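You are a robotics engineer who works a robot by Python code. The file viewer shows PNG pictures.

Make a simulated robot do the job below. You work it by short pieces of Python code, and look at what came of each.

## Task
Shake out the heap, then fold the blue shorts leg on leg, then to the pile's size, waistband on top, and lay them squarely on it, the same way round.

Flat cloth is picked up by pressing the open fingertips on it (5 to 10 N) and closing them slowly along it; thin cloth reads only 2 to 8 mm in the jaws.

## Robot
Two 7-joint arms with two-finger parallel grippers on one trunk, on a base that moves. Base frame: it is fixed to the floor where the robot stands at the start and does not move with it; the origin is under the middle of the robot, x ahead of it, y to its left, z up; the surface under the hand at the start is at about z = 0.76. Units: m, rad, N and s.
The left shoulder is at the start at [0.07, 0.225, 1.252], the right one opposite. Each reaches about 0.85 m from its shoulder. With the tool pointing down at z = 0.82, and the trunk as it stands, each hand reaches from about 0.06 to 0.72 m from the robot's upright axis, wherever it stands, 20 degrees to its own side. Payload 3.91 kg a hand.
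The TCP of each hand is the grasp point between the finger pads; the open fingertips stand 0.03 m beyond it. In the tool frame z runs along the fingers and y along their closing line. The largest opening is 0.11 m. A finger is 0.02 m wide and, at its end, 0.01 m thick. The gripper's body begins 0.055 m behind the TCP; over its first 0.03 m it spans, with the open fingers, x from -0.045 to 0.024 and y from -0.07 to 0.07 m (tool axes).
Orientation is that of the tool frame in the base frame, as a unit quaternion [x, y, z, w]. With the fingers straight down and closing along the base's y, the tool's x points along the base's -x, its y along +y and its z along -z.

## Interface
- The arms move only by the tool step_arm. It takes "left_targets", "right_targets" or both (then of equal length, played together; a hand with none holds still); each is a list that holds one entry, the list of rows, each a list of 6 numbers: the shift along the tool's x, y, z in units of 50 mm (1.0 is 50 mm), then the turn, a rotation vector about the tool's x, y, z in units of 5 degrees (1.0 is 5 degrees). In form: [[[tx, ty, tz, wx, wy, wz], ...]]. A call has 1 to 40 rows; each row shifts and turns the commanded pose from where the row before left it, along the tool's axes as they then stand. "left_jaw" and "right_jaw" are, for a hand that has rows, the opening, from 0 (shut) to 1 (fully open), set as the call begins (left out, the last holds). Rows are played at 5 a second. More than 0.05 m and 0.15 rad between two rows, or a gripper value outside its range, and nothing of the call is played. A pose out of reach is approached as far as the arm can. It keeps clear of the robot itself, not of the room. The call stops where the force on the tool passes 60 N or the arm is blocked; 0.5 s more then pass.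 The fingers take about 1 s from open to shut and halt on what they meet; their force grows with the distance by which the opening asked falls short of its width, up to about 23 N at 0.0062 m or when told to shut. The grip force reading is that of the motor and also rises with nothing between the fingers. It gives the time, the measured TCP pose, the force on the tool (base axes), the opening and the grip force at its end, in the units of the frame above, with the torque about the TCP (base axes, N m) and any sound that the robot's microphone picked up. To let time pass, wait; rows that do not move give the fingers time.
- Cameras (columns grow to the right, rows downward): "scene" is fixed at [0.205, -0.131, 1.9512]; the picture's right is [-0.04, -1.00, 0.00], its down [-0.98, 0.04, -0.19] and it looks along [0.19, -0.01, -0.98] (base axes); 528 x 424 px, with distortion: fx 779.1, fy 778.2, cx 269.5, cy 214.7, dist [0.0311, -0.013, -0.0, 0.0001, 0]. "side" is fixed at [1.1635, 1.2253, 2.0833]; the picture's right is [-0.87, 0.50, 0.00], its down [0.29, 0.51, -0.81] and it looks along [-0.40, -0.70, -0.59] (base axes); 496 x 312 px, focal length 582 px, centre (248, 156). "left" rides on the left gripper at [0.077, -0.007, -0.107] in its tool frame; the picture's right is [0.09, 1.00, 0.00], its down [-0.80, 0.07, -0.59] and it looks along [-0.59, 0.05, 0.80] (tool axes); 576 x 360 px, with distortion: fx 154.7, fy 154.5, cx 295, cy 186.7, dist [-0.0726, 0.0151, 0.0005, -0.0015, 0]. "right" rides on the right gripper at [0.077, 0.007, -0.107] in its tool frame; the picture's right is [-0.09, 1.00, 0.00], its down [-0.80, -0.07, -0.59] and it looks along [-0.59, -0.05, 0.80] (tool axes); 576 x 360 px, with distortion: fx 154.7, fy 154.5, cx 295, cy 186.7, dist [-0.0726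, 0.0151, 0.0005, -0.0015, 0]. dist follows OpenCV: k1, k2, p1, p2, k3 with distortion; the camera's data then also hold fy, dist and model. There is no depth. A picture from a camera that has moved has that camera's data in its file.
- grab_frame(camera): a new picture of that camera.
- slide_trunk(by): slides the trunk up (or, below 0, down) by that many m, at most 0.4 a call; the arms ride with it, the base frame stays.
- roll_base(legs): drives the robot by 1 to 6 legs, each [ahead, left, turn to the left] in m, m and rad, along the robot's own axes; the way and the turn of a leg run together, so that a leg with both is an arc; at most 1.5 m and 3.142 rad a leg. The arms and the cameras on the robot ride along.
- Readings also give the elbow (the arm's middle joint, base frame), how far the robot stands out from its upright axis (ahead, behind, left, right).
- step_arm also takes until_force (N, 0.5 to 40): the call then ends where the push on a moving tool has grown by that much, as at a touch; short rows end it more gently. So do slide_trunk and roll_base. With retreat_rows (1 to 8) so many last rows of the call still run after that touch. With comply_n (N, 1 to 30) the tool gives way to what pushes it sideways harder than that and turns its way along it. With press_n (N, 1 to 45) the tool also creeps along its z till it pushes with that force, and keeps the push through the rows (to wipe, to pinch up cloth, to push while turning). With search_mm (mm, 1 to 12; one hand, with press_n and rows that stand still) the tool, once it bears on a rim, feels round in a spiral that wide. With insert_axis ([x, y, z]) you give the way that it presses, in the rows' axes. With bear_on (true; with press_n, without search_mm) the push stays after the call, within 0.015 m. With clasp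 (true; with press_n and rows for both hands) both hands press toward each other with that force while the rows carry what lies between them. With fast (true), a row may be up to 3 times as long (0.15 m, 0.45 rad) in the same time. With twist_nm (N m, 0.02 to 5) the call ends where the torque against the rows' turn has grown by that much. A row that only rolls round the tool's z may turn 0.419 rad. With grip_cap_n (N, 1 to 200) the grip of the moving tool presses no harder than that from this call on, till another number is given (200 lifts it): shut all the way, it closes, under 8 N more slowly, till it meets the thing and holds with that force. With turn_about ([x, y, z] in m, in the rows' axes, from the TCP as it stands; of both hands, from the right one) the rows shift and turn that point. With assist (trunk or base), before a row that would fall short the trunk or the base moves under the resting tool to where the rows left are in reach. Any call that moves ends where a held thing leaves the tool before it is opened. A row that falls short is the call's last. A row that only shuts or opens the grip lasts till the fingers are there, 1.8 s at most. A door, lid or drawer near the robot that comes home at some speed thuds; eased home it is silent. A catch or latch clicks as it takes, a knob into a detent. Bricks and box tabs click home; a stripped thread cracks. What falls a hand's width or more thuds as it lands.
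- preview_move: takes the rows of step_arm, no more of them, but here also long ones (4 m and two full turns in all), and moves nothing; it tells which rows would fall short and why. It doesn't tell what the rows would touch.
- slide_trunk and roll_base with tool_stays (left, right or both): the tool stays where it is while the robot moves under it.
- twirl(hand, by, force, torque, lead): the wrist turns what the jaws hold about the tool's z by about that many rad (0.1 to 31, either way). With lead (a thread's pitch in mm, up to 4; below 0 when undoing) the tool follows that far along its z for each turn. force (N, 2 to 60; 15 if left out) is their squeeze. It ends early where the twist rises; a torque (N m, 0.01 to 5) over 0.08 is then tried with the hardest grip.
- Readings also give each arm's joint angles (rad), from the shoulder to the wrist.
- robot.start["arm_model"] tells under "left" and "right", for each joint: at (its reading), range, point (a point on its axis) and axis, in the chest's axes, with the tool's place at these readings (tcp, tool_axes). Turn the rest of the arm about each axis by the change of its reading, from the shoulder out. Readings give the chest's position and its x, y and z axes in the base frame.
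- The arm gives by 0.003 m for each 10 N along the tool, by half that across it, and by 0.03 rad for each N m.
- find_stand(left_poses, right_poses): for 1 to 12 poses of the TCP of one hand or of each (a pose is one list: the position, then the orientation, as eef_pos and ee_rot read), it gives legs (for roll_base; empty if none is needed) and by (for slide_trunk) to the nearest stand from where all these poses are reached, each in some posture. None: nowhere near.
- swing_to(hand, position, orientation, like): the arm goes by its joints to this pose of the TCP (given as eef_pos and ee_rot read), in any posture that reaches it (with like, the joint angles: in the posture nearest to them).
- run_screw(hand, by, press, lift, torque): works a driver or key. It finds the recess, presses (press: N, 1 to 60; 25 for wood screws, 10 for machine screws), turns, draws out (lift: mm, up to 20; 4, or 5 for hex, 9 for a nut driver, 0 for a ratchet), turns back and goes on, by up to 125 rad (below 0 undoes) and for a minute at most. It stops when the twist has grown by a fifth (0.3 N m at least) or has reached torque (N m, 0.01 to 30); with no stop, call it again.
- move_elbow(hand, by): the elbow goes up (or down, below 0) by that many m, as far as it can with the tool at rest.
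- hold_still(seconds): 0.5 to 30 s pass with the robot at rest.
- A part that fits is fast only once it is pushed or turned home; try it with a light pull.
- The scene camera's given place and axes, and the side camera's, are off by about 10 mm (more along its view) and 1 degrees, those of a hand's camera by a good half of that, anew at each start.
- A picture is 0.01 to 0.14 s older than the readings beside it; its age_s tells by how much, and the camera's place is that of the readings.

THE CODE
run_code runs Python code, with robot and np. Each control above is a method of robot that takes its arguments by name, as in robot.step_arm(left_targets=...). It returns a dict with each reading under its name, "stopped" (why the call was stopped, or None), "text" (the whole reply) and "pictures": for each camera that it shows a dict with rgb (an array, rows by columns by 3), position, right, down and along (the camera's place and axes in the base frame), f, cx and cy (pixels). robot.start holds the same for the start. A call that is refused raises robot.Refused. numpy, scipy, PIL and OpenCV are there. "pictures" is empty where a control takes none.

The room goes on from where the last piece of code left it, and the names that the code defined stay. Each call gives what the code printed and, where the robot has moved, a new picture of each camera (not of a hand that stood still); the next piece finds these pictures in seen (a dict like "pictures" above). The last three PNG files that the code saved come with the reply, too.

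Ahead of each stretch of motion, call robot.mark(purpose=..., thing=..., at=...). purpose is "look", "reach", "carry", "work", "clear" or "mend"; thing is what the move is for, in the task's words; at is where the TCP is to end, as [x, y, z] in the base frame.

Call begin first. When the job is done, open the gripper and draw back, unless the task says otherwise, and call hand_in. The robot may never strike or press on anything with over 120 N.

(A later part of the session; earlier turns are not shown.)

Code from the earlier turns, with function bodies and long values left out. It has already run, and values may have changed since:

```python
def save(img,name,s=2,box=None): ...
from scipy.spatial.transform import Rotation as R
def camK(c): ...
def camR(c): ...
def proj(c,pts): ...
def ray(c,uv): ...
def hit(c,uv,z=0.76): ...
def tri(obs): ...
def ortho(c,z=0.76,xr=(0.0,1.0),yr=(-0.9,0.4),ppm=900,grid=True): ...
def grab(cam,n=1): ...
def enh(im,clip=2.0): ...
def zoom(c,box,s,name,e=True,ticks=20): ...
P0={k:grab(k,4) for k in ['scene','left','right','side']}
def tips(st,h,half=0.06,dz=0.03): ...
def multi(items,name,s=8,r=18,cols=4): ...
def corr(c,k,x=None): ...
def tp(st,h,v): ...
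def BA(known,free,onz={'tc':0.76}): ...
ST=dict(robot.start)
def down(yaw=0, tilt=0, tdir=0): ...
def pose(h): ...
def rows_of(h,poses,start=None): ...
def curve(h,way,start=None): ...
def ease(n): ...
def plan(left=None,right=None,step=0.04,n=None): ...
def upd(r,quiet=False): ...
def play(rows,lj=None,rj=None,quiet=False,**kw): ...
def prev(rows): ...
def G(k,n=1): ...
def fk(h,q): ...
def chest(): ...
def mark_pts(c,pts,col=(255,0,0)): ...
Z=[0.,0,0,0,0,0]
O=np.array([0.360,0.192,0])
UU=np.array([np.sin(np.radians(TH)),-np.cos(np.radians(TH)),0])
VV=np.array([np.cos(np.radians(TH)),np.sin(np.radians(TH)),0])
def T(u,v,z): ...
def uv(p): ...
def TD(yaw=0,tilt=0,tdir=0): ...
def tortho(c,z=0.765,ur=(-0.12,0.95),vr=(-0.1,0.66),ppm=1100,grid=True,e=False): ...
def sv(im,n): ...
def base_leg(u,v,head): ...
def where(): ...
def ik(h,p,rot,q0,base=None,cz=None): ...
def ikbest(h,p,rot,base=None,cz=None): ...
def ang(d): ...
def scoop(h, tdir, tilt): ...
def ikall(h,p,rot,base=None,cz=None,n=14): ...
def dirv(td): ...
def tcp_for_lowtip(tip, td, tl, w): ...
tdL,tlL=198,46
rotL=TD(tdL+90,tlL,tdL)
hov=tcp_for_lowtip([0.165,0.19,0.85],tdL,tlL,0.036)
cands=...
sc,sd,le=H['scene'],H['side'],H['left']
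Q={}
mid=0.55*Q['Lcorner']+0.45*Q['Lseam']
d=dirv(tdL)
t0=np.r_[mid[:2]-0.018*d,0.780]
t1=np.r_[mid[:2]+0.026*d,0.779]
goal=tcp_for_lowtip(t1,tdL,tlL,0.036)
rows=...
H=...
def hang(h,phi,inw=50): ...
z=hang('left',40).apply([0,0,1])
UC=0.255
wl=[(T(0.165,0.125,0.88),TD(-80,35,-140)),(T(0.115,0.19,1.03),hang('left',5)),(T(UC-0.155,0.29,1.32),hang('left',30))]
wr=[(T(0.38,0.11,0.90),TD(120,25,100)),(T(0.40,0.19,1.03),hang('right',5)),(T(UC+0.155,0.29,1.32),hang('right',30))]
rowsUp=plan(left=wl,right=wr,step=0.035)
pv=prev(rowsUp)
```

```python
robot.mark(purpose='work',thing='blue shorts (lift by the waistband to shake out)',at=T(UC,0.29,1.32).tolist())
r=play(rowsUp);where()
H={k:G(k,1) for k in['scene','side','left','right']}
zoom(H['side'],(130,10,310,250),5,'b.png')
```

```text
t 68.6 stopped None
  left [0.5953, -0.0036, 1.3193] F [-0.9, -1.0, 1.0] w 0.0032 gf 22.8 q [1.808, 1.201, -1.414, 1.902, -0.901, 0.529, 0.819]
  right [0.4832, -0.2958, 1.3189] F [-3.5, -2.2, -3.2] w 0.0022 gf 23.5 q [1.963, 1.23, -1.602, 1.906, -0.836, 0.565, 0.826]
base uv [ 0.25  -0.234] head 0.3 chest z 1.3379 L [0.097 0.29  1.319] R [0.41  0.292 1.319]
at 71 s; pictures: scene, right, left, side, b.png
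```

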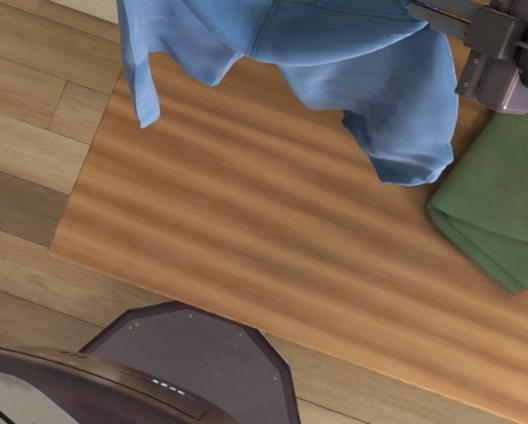

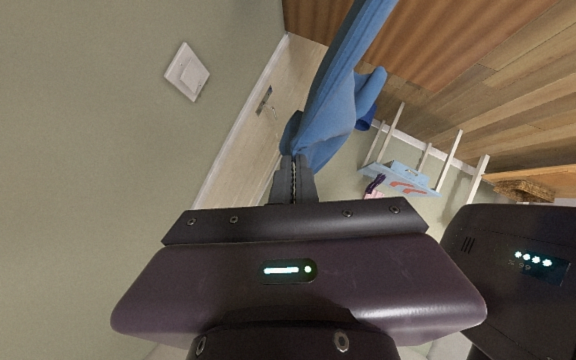

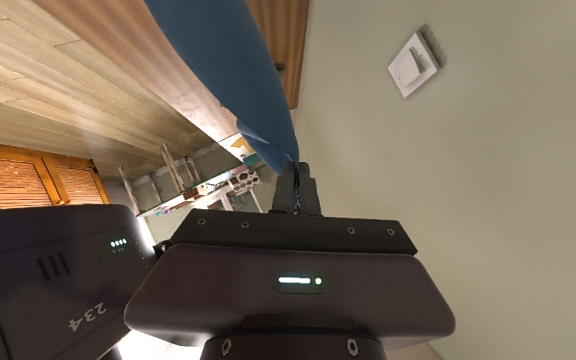

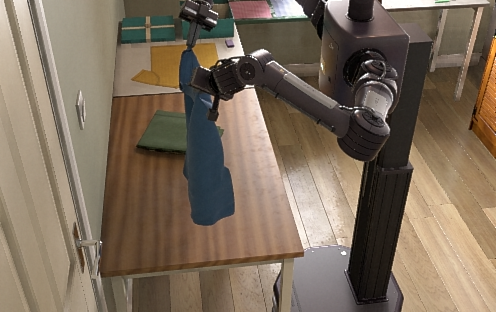

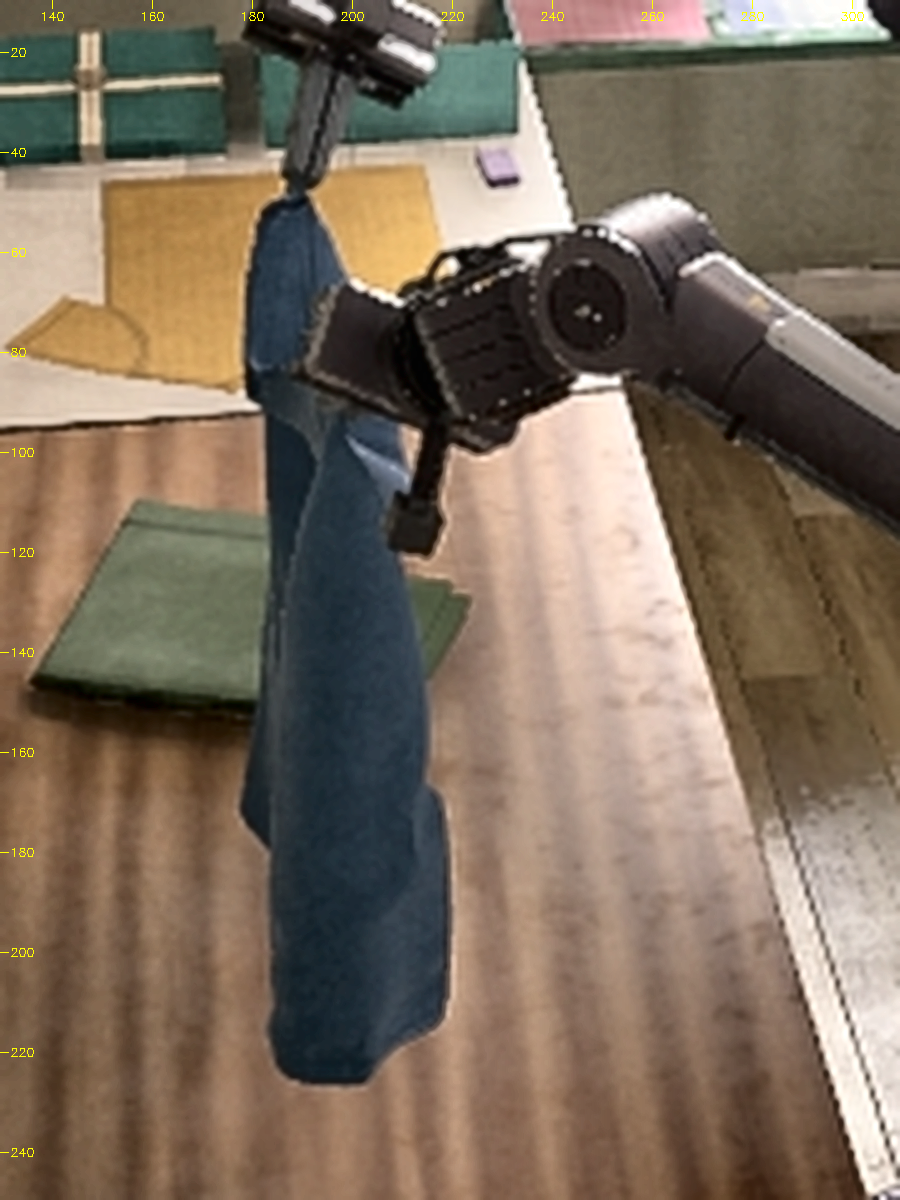

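```python
def shift_rows(h,ds):   # ds: list of table-frame steps (du,dv,dz)
    p,r_=pose(h);out=[]
    for d in ds:
        p=p+d[0]*UU+d[1]*VV+np.array([0,0,d[2]]);out.append((p.copy(),r_))
    return rows_of(h,out)
robot.mark(purpose='work',thing='blue shorts (pull the waistband taut)',at=T(UC,0.29,1.32).tolist())
r=play({'left':shift_rows('left',[(-0.004,0,0)]*8),'right':shift_rows('right',[(0.004,0,0)]*8)},until_force=5);where()
print([l for l in r['text'].split('\n') if not l.startswith(('left_','right_','chest'))])
```

```text
t 75.0 stopped None
  left [0.6067, 0.0256, 1.3194] F [-2.0, -1.2, 1.9] w 0.0032 gf 23.3 q [1.81, 1.253, -1.41, 1.868, -0.941, 0.588, 0.745]
  right [0.4726, -0.3255, 1.3194] F [-1.6, -1.7, -3.7] w 0.0022 gf 22.4 q [1.969, 1.278, -1.6, 1.864, -0.887, 0.625, 0.747]
base uv [ 0.25  -0.234] head 0.3 chest z 1.3379 L [0.066 0.29  1.319] R [0.441 0.293 1.319]
['time_s: 75.0', "left joints allow a turn about the tool's z of: [3.84, -2.269]", "right joints allow a turn about the tool's z of: [2.269, -3.84]", 'trunk travel left (down, up): [-0.833, 0.107]', 'robot x, y, heading: [0.0512, 0.0435, -0.367]', 'stands out: [0.56, 0.26, 0.57, 0.57]']
at 75 s; pictures: scene, right, left, side
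```

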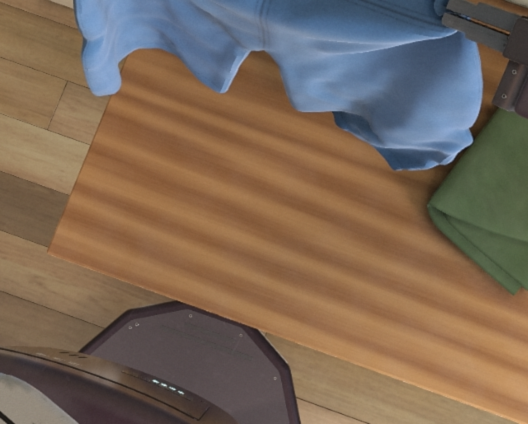

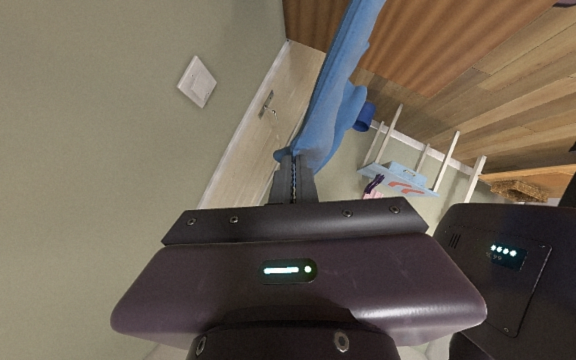

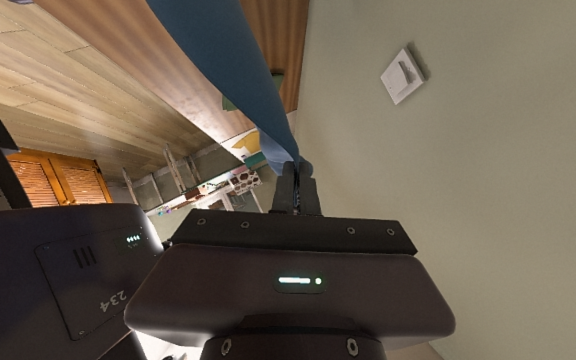

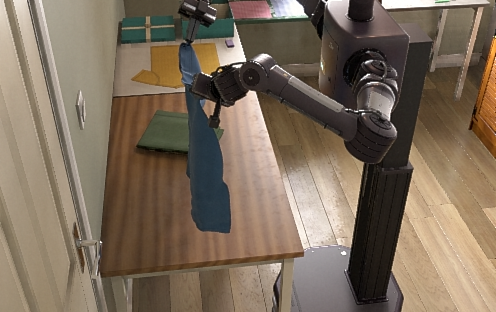

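```python
H={k:G(k,1) for k in['scene','side','left','right']}
zoom(H['scene'],(60,0,528,200),2.7,'a.png')
zoom(H['side'],(150,10,270,245),5,'b.png')
zoom(H['right'],(240,0,420,200),5,'c.png')
```

```text
at 78 s; pictures: a.png, b.png, c.png
```

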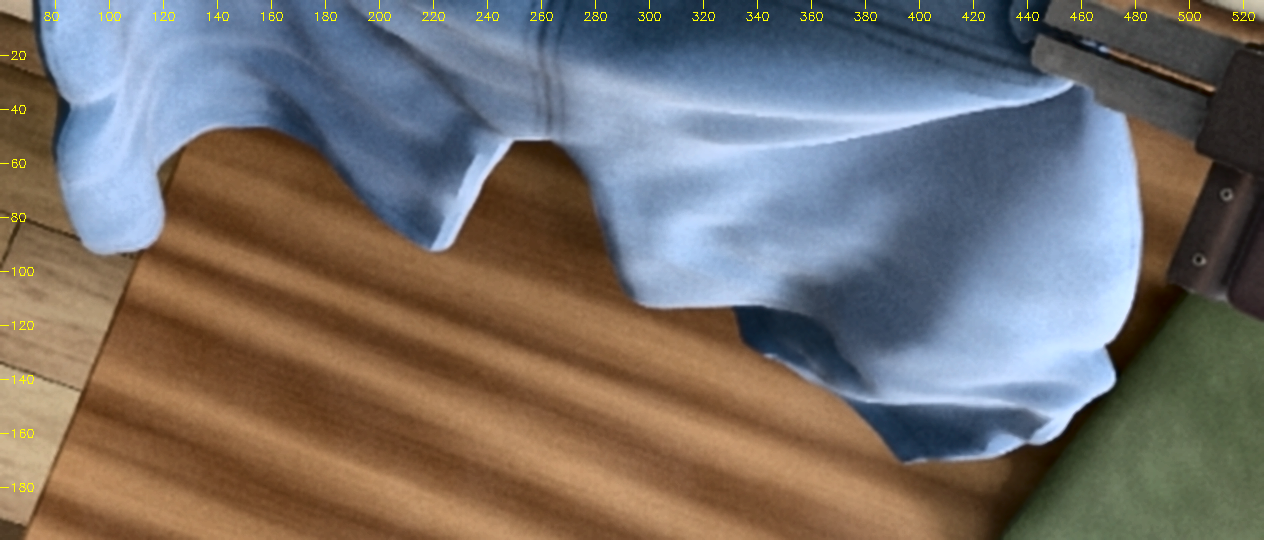

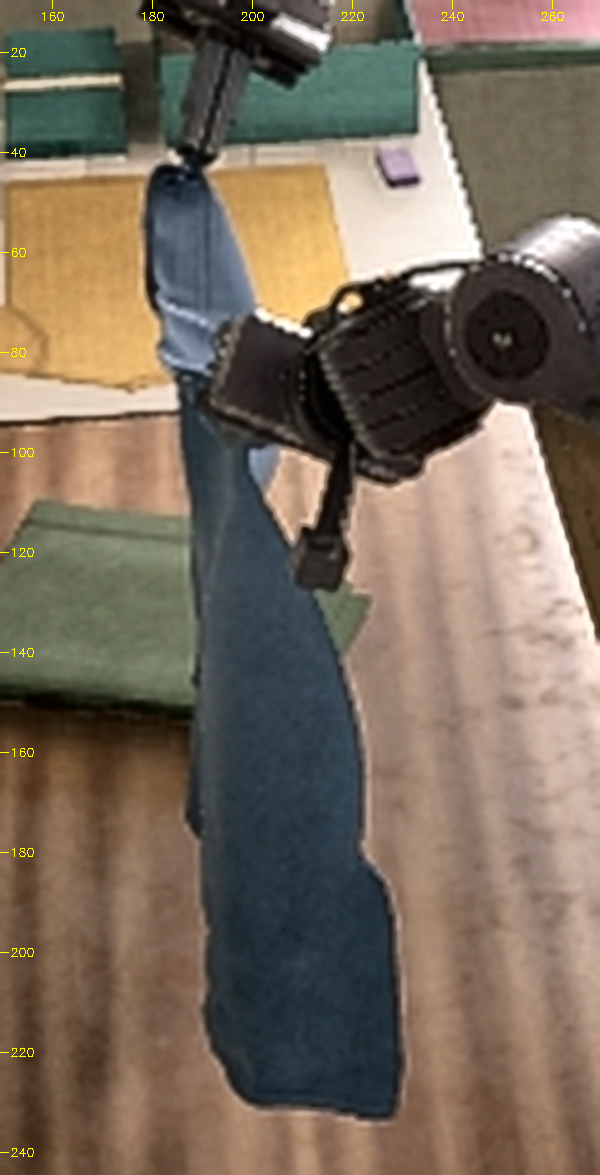

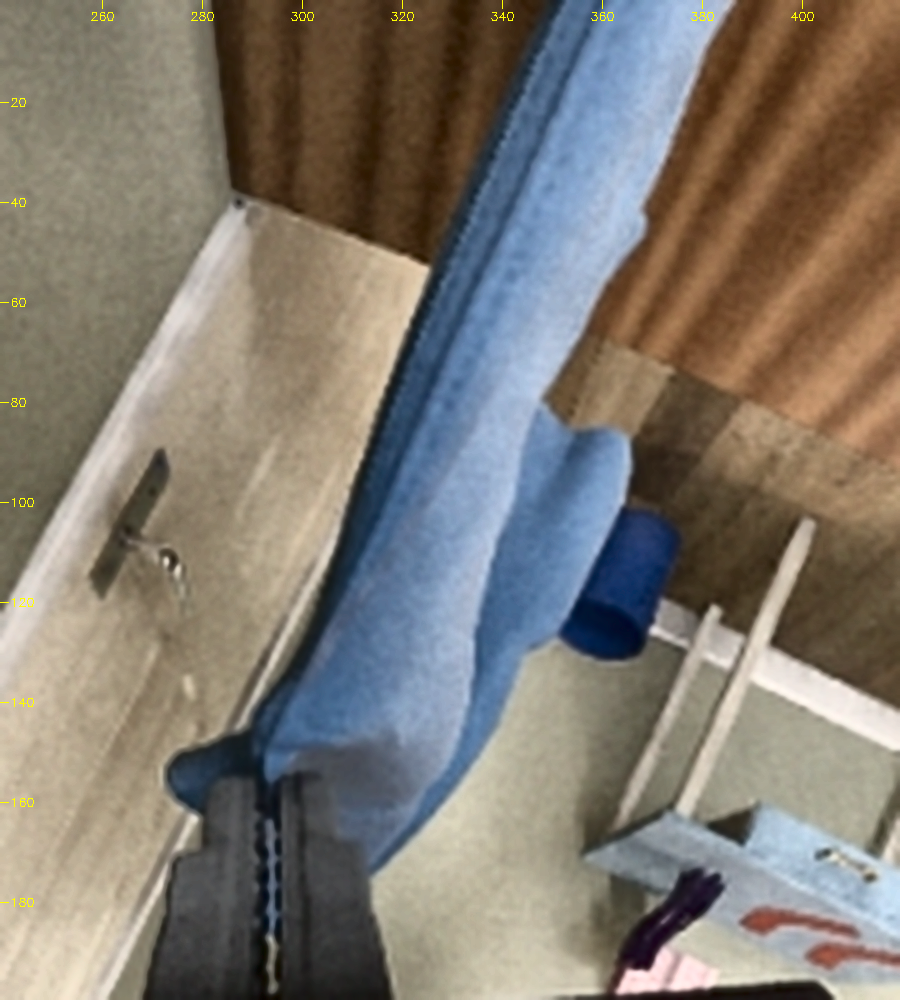

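```python
def wb(h,tip,phi,beta,inw):
    sg=1 if h=='left' else -1
    b=TD(-90*sg,inw,-90*sg)
    rot=R.from_rotvec(UU*np.radians(phi))*R.from_euler('z',-sg*beta,degrees=True)*b
    return T(*tip)-rot.apply([0,0,0.03]),rot
for h,inw in(('left',81),('right',105)):
    p,rot=wb(h,(0,0,0),90,45,inw);z=rot.apply([0,0,1]);x=rot.apply([1,0,0]);print(h,np.round([z@UU,z@VV,z[2]],2),np.round([x@UU,x@VV,x[2]],2))
tl_=uv(tp(ST,'left',[0,0,0.03]));tr_=uv(tp(ST,'right',[0,0,0.03]));print(tl_,tr_)
HW=0.163
rows=plan(left=[wb('left',(UC-HW,0.31,1.31),15,-20,78)],right=[wb('right',(UC+HW,0.31,1.31),15,-20,100)],step=0.035)
pv=prev(rows)
if 'every row' in pv['text']:
    robot.mark(purpose='work',thing='blue shorts (shake out)',at=T(UC,0.31,1.31).tolist())
    r=play(rows);where()
    sh=[(0,0.015,0.10),(0,0,0),(0,-0.015,-0.11),(0,0,0),(0,0.015,0.11),(0,0,0),(0,-0.015,-0.10),(0,0,0)]
    rows={h:shift_rows(h,sh) for h in('left','right')}
    pv=prev(rows)
    if 'every row' in pv['text'] and np.linalg.norm(ST['right_ft_force'])<7:
        r=play(rows,fast=True);where()
H={k:G(k,1) for k in['scene','side','left','right']}
zoom(H['scene'],(0,0,528,220),2.5,'a.png')
zoom(H['side'],(150,10,270,245),5,'b.png')
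```

```text
left [ 0.7   0.16 -0.7 ] [-0.11  0.99  0.11]
right [-0.68 -0.26 -0.68] [-0.18  0.97 -0.18]
[0.08853265 0.29985572 1.30271063] [0.41832483 0.30233966 1.30273636]
every row is in reach
t 80.3 stopped None
  left [0.6149, 0.0236, 1.3128] F [-0.4, -0.7, 2.3] w 0.0031 gf 22.8 q [1.415, 1.421, -1.374, 1.943, -0.188, 0.658, 1.229]
  right [0.479, -0.3334, 1.3023] F [-4.1, -3.4, -4.5] w 0.0022 gf 23.4 q [1.26, 1.34, -1.545, 1.803, 0.497, 0.831, 1.405]
base uv [ 0.25  -0.234] head 0.3 chest z 1.3379 L [0.064 0.299 1.313] R [0.446 0.302 1.302]
every row is in reach
t 83.1 stopped None
  left [0.6146, 0.024, 1.3134] F [-1.2, -0.6, 2.1] w 0.0031 gf 22.6 q [1.443, 1.422, -1.4, 1.943, -0.185, 0.658, 1.232]
  right [0.4785, -0.3331, 1.3026] F [-3.7, -0.4, -2.8] w 0.0022 gf 22.2 q [1.283, 1.34, -1.567, 1.801, 0.501, 0.833, 1.41]
base uv [ 0.25  -0.234] head 0.3 chest z 1.337 L [0.064 0.298 1.313] R [0.446 0.301 1.303]
at 86 s; pictures: scene, right, left, side, a.png, b.png
```

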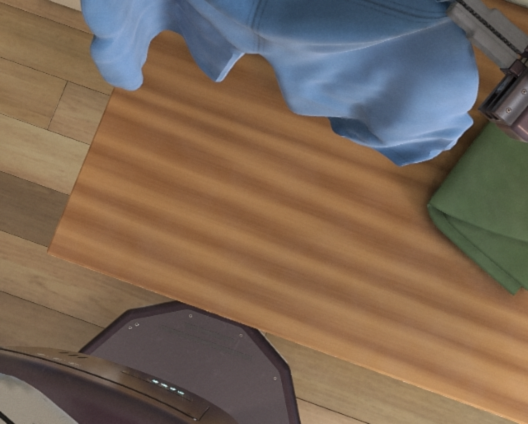

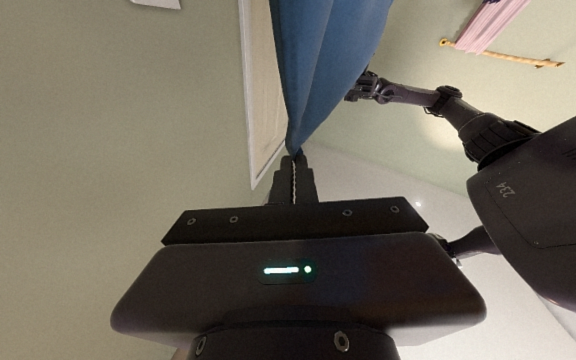

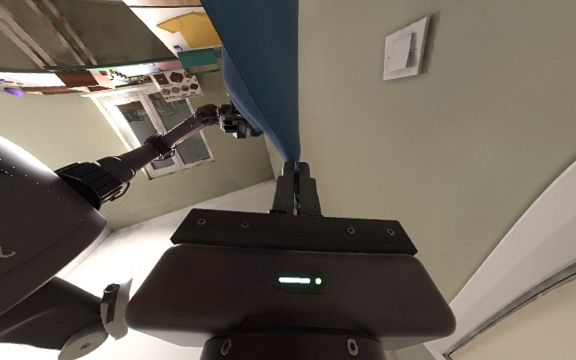

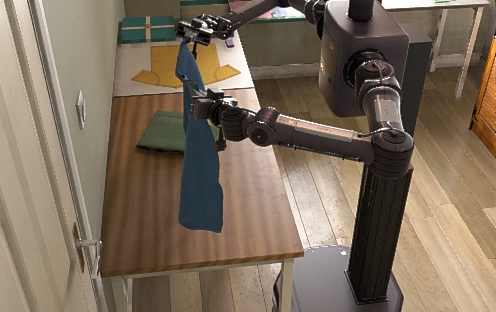

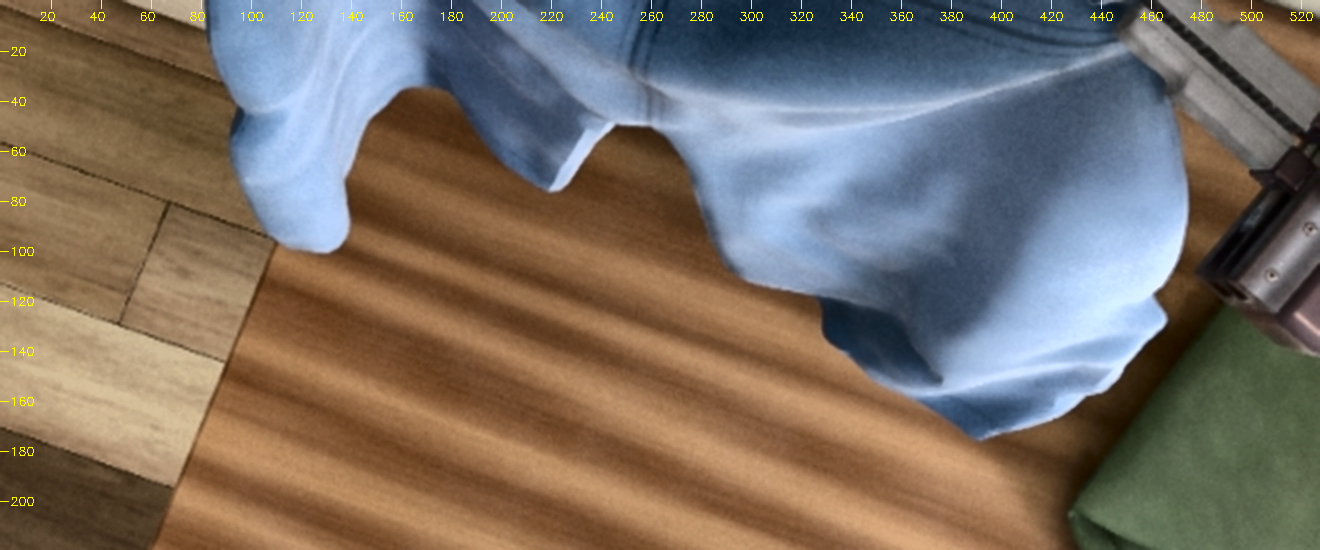

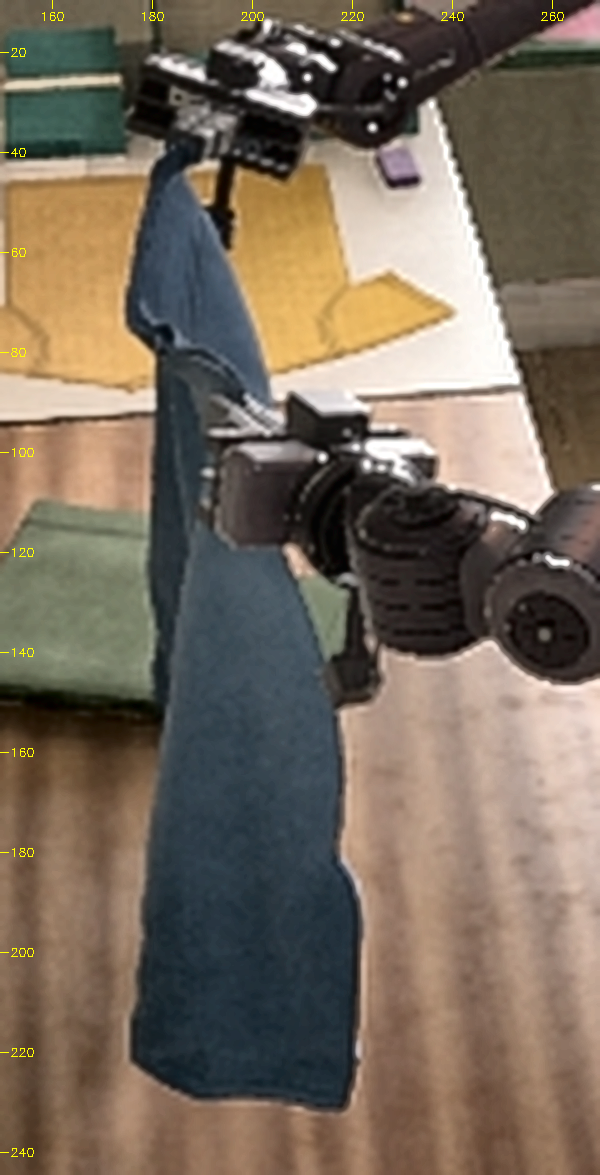

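```python
H={k:G(k,1) for k in['scene','side']}
zoom(H['scene'],(60,0,280,130),5,'a.png',ticks=10)
zoom(H['scene'],(270,20,500,200),5,'c.png',ticks=10)
zoom(H['side'],(160,140,240,245),10,'b.png',ticks=10)
for px in[(135,100),(110,98),(220,76),(297,110),(392,175),(330,125),(165,33)]:
    print(px,[uv(hit(H['scene'],[px],z))[0].round(3).tolist() for z in(0.84,0.88)])
for px in[(219,232),(177,222),(190,230)]:
    print(px,[uv(hit(H['side'],[px],z))[0].round(3).tolist() for z in(0.84,0.88)])
```

```text
(135, 100) [[0.062, 0.252, 0.84], [0.072, 0.241, 0.88]]
(110, 98) [[0.026, 0.242, 0.84], [0.038, 0.232, 0.88]]
(220, 76) [[0.168, 0.329, 0.84], [0.175, 0.316, 0.88]]
(297, 110) [[0.293, 0.317, 0.84], [0.296, 0.305, 0.88]]
(392, 175) [[0.457, 0.27, 0.84], [0.453, 0.259, 0.88]]
(330, 125) [[0.347, 0.312, 0.84], [0.347, 0.299, 0.88]]
(165, 33) [[0.067, 0.365, 0.84], [0.077, 0.351, 0.88]]
(219, 232) [[0.042, 0.26, 0.84], [0.0, 0.263, 0.88]]
(177, 222) [[0.106, 0.384, 0.84], [0.062, 0.384, 0.88]]
(190, 230) [[0.064, 0.347, 0.84], [0.022, 0.348, 0.88]]
at 91 s; pictures: a.png, c.png, b.png
```

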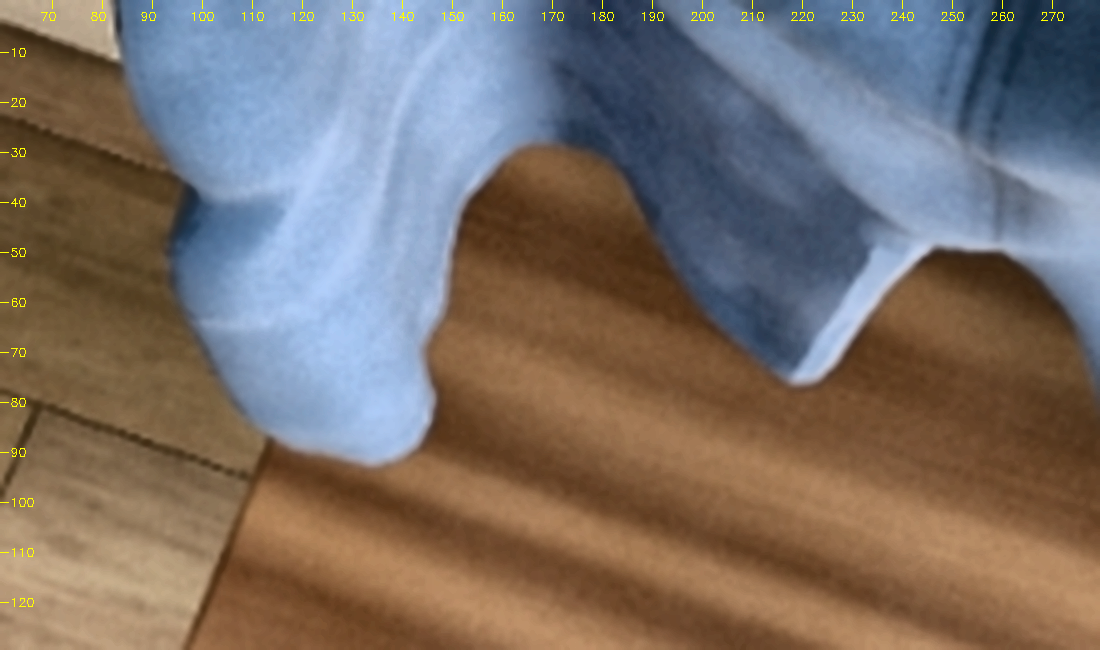

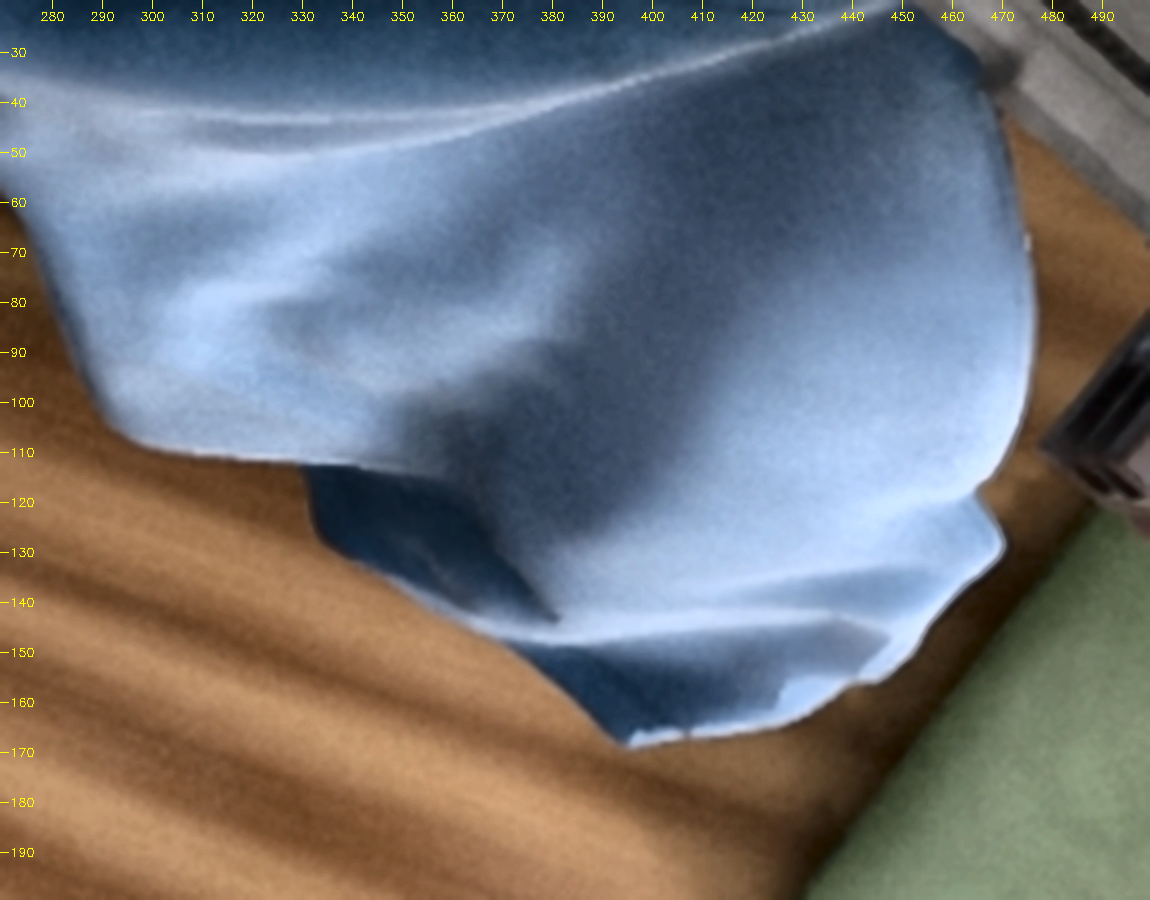

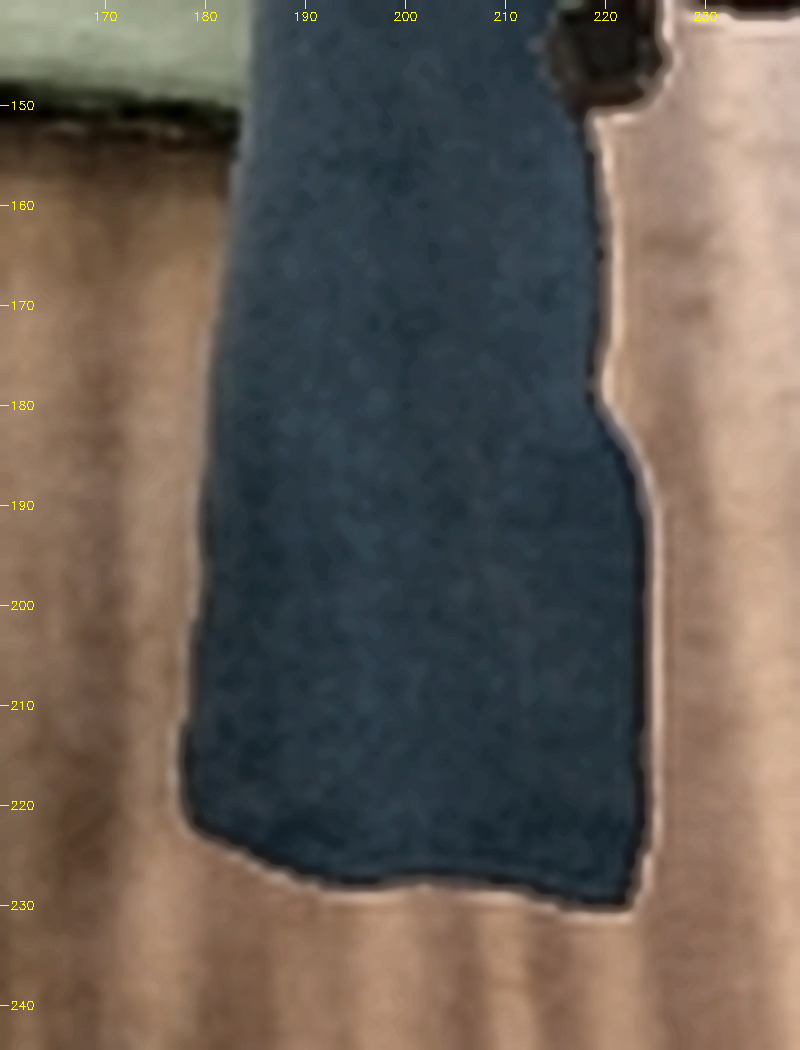

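```python
def both(way,**kw):  # way: list of (uc,v,z,phi,beta,hw)
    return plan(left=[wb('left',(a-hw,v,z),ph,be,78) for a,v,z,ph,be,hw in way],right=[wb('right',(a+hw,v,z),ph,be,102) for a,v,z,ph,be,hw in way],**kw)
way1=[(0.20,0.47,1.305,20,-38,0.160),(0.185,0.535,1.275,20,-42,0.160),(0.19,0.53,1.235,25,-42,0.160),(0.245,0.42,1.205,40,-20,0.161)]
rows1=both(way1,step=0.02);print(len(rows1['left']));pv=prev(rows1)
print(uv(tri([(corr(P0['side'],'side'),(87,243)),(G('left'),(0,0))])[0]) if False else '')
for px in[(100,243),(75,243),(81,108)]:
    v_=ray(H['side'],[px])[0];c_=H['side']['position']
    for vw in(0.57,0.63):
        t=(vw-(c_-O)@VV)/(v_@VV);print(px,uv(c_+t*v_).round(2))
```

```text
23
every row is in reach

(100, 243) [-0.2   0.57  1.08]
(100, 243) [0.12 0.63 0.77]
(75, 243) [-0.44  0.57  1.32]
(75, 243) [-0.19  0.63  1.08]
(81, 108) [-0.1   0.57  1.4 ]
(81, 108) [0.25 0.63 1.19]
at 91 s; pictures: scene, side
```

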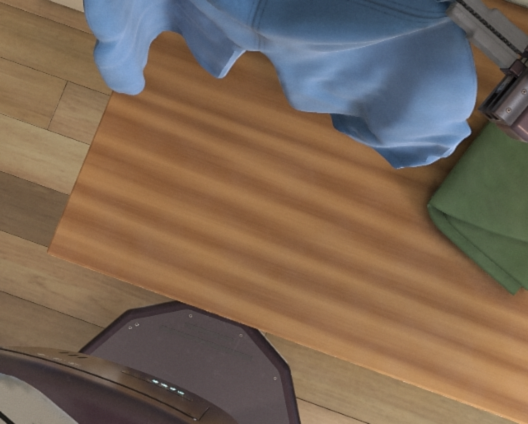

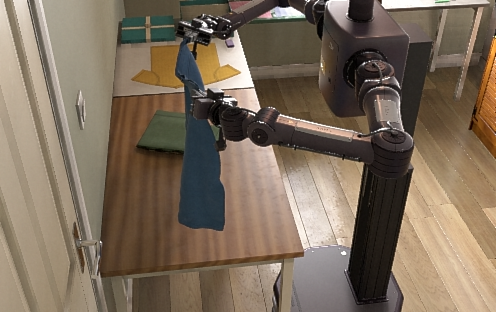

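```python
robot.mark(purpose='work',thing='blue shorts (lay them flat)',at=T(0.245,0.42,1.205).tolist())
r=play(rows1);where()
H={k:G(k,1) for k in['scene','side']}
zoom(H['side'],(90,20,280,250),5,'b.png',ticks=10)
```

```text
t 96.3 stopped None
  left [0.7199, -0.0085, 1.2034] F [-0.5, -1.3, 2.1] w 0.0031 gf 22.5 q [1.253, 1.035, -1.576, 1.395, 0.271, 0.831, 0.82]
  right [0.5912, -0.3635, 1.1932] F [-2.3, -3.8, -2.4] w 0.0022 gf 23.2 q [0.979, 0.586, -1.258, 0.759, 0.909, 1.381, 1.321]
base uv [ 0.25  -0.234] head 0.3 chest z 1.3382 L [0.056 0.408 1.203] R [0.434 0.417 1.193]
at 97 s; pictures: scene, right, left, side, b.png
```

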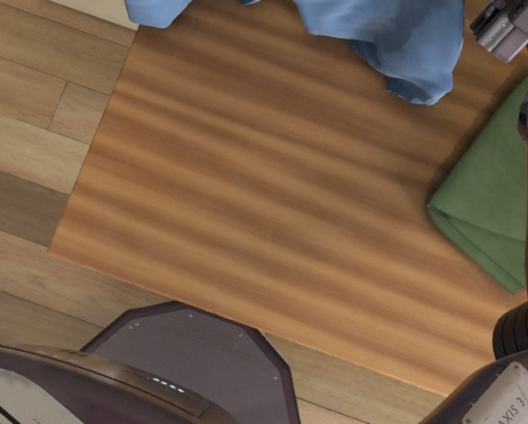

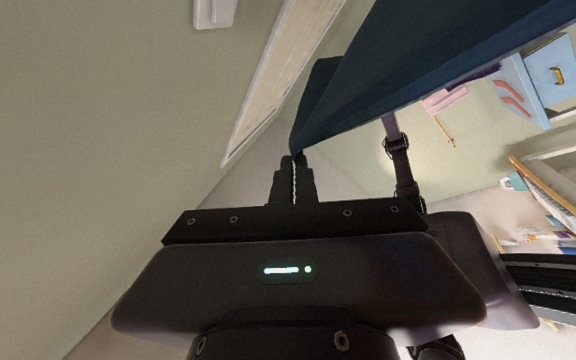

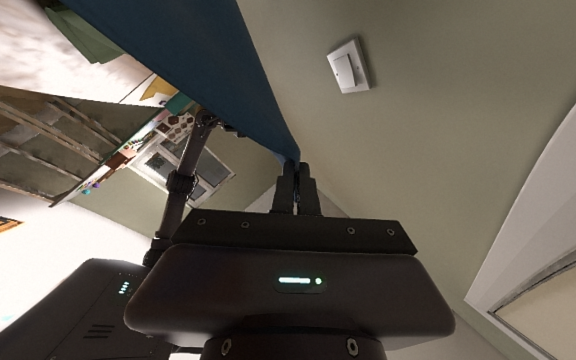

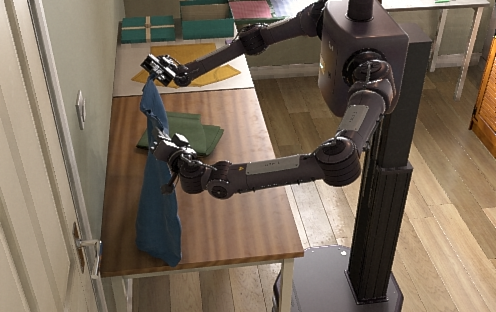

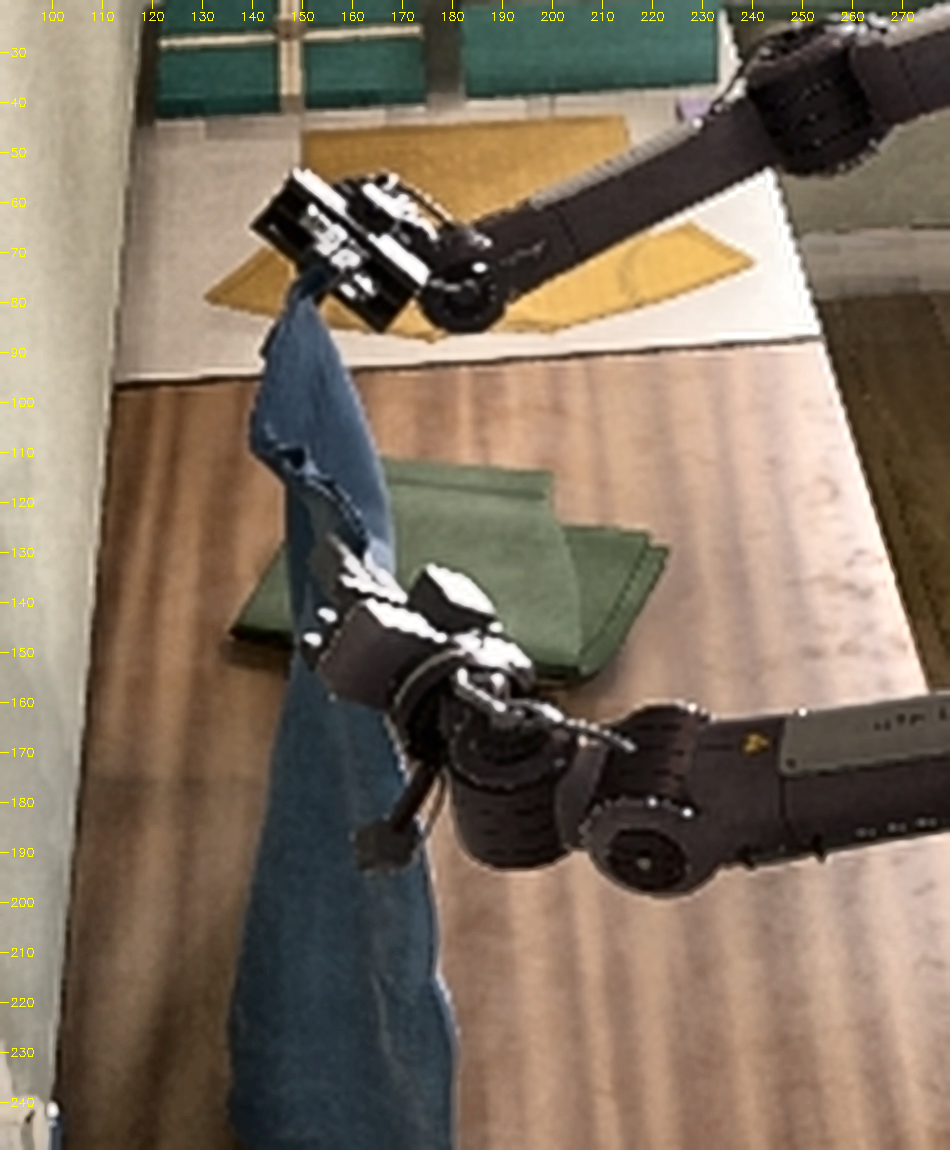

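```python
H={k:G(k,2) for k in['scene','side']}
zoom(H['side'],(110,180,210,280),10,'b.png',ticks=10)
sv(tortho(H['scene'],ur=(-0.1,0.7),vr=(0.2,0.66),ppm=1500,e=True),'a.png')
sv(tortho(H['side'],ur=(-0.1,0.7),vr=(0.2,0.66),ppm=1500,e=True),'c.png')
```

```text
at 97 s; pictures: b.png, a.png, c.png
```

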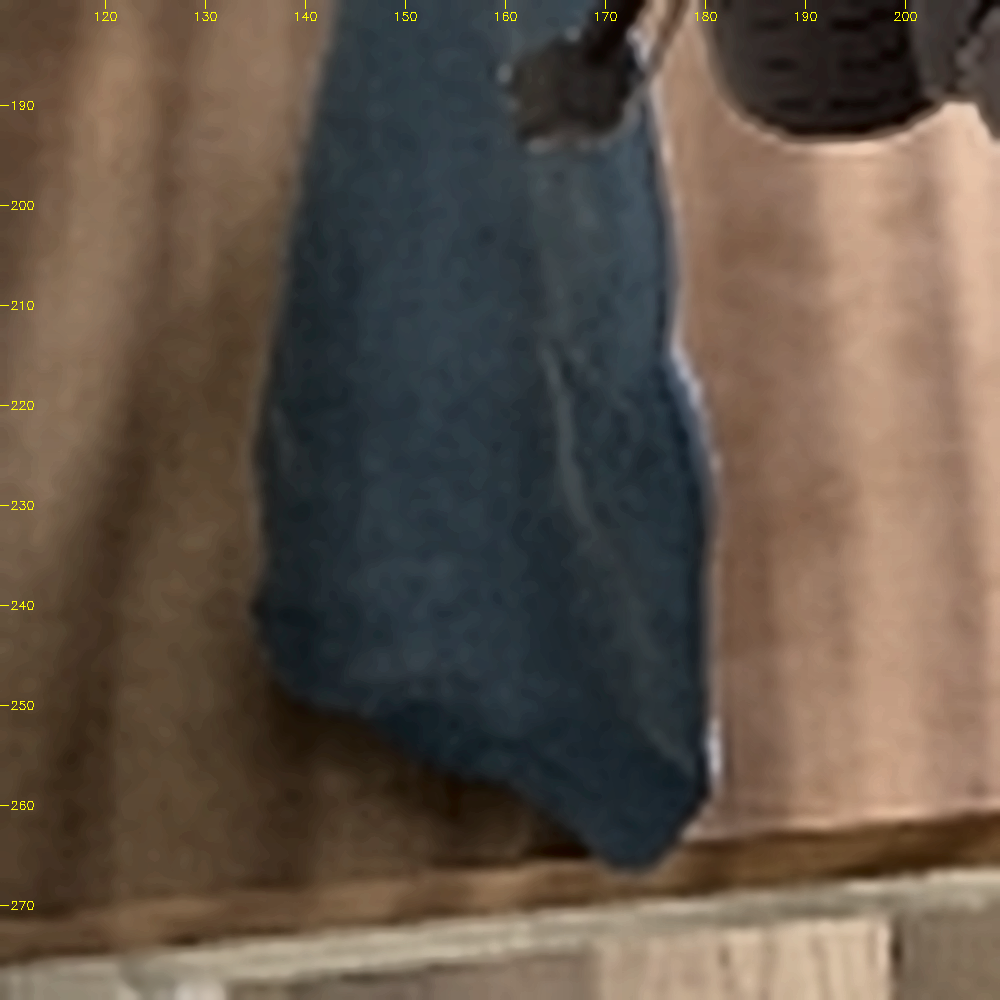

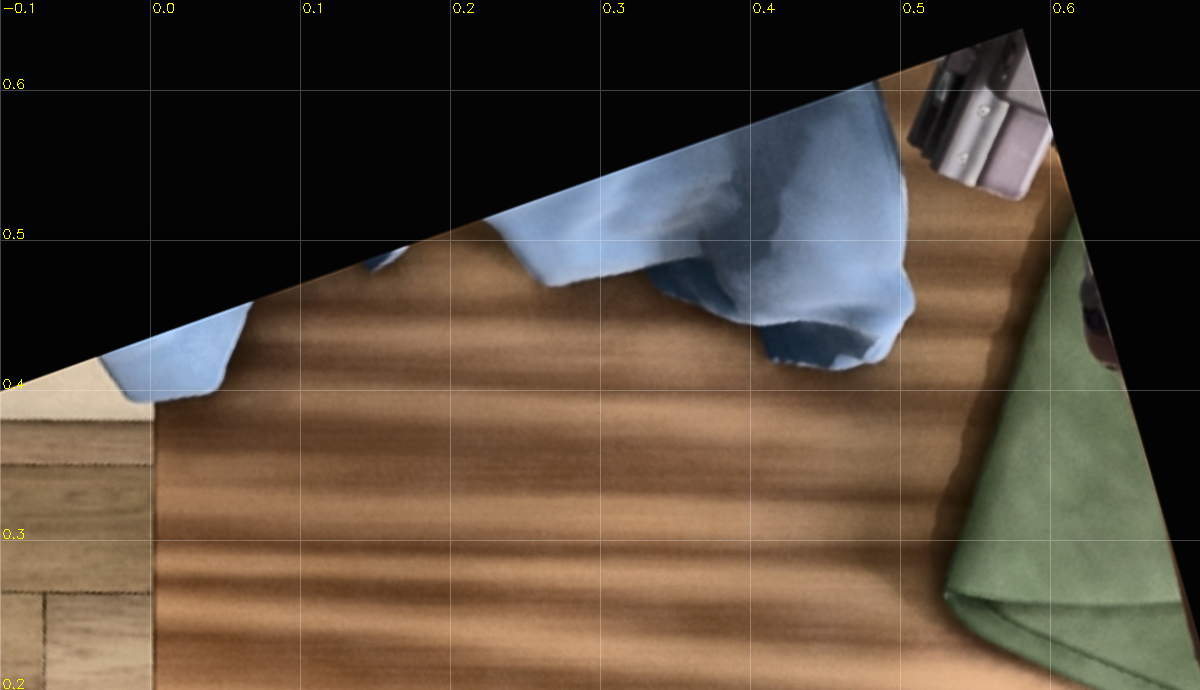

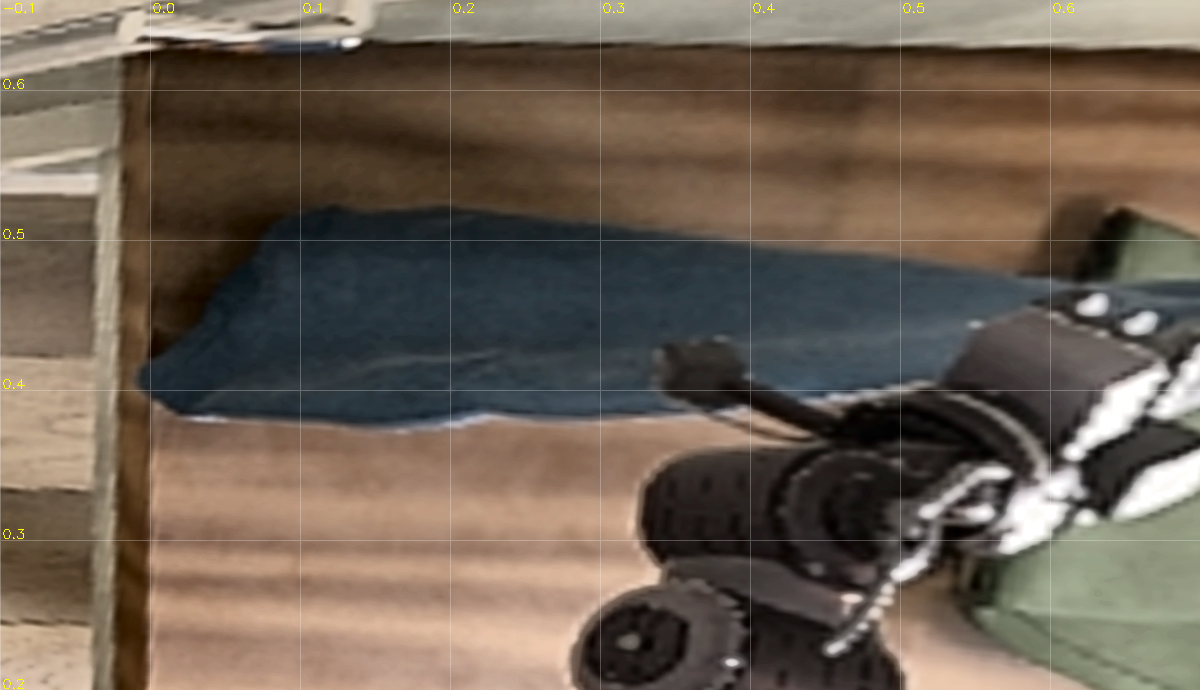

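```python
way2=[(0.235,0.30,1.13,50,5,0.162),(0.232,0.15,0.98,70,30,0.163),(0.235,0.05,0.84,85,42,0.163),(0.235,0.025,0.787,90,45,0.163)]
rows2=both(way2,step=0.035);print(len(rows2['left']));pv=prev(rows2)
if 'every row' in pv['text']:
    robot.mark(purpose='work',thing='blue shorts (lay them flat)',at=T(0.235,0.025,0.787).tolist())
    r=play(rows2);where()
    H={k:G(k,2) for k in['scene','side']}
    sv(tortho(H['scene'],ur=(-0.15,0.7),vr=(-0.1,0.66),ppm=1400,e=True),'a.png')
    sv(tortho(H['side'],ur=(-0.15,0.7),vr=(-0.1,0.66),ppm=1400,e=True),'c.png')
```

```text
19
every row is in reach
t 102.0 stopped None
  left [0.3612, 0.1392, 0.8072] F [-1.2, -0.3, 1.4] w 0.0032 gf 23.1 q [0.813, 1.223, -2.147, 1.826, 0.152, 0.199, -1.225]
  right [0.2369, -0.2125, 0.8068] F [-1.1, -2.9, -0.8] w 0.0022 gf 23.3 q [1.059, 1.011, -2.183, 1.688, -0.318, 0.414, -1.094]
base uv [ 0.25  -0.234] head 0.3 chest z 1.339 L [0.049 0.02  0.807] R [0.422 0.032 0.807]
at 102 s; pictures: scene, right, left, side, a.png, c.png
```

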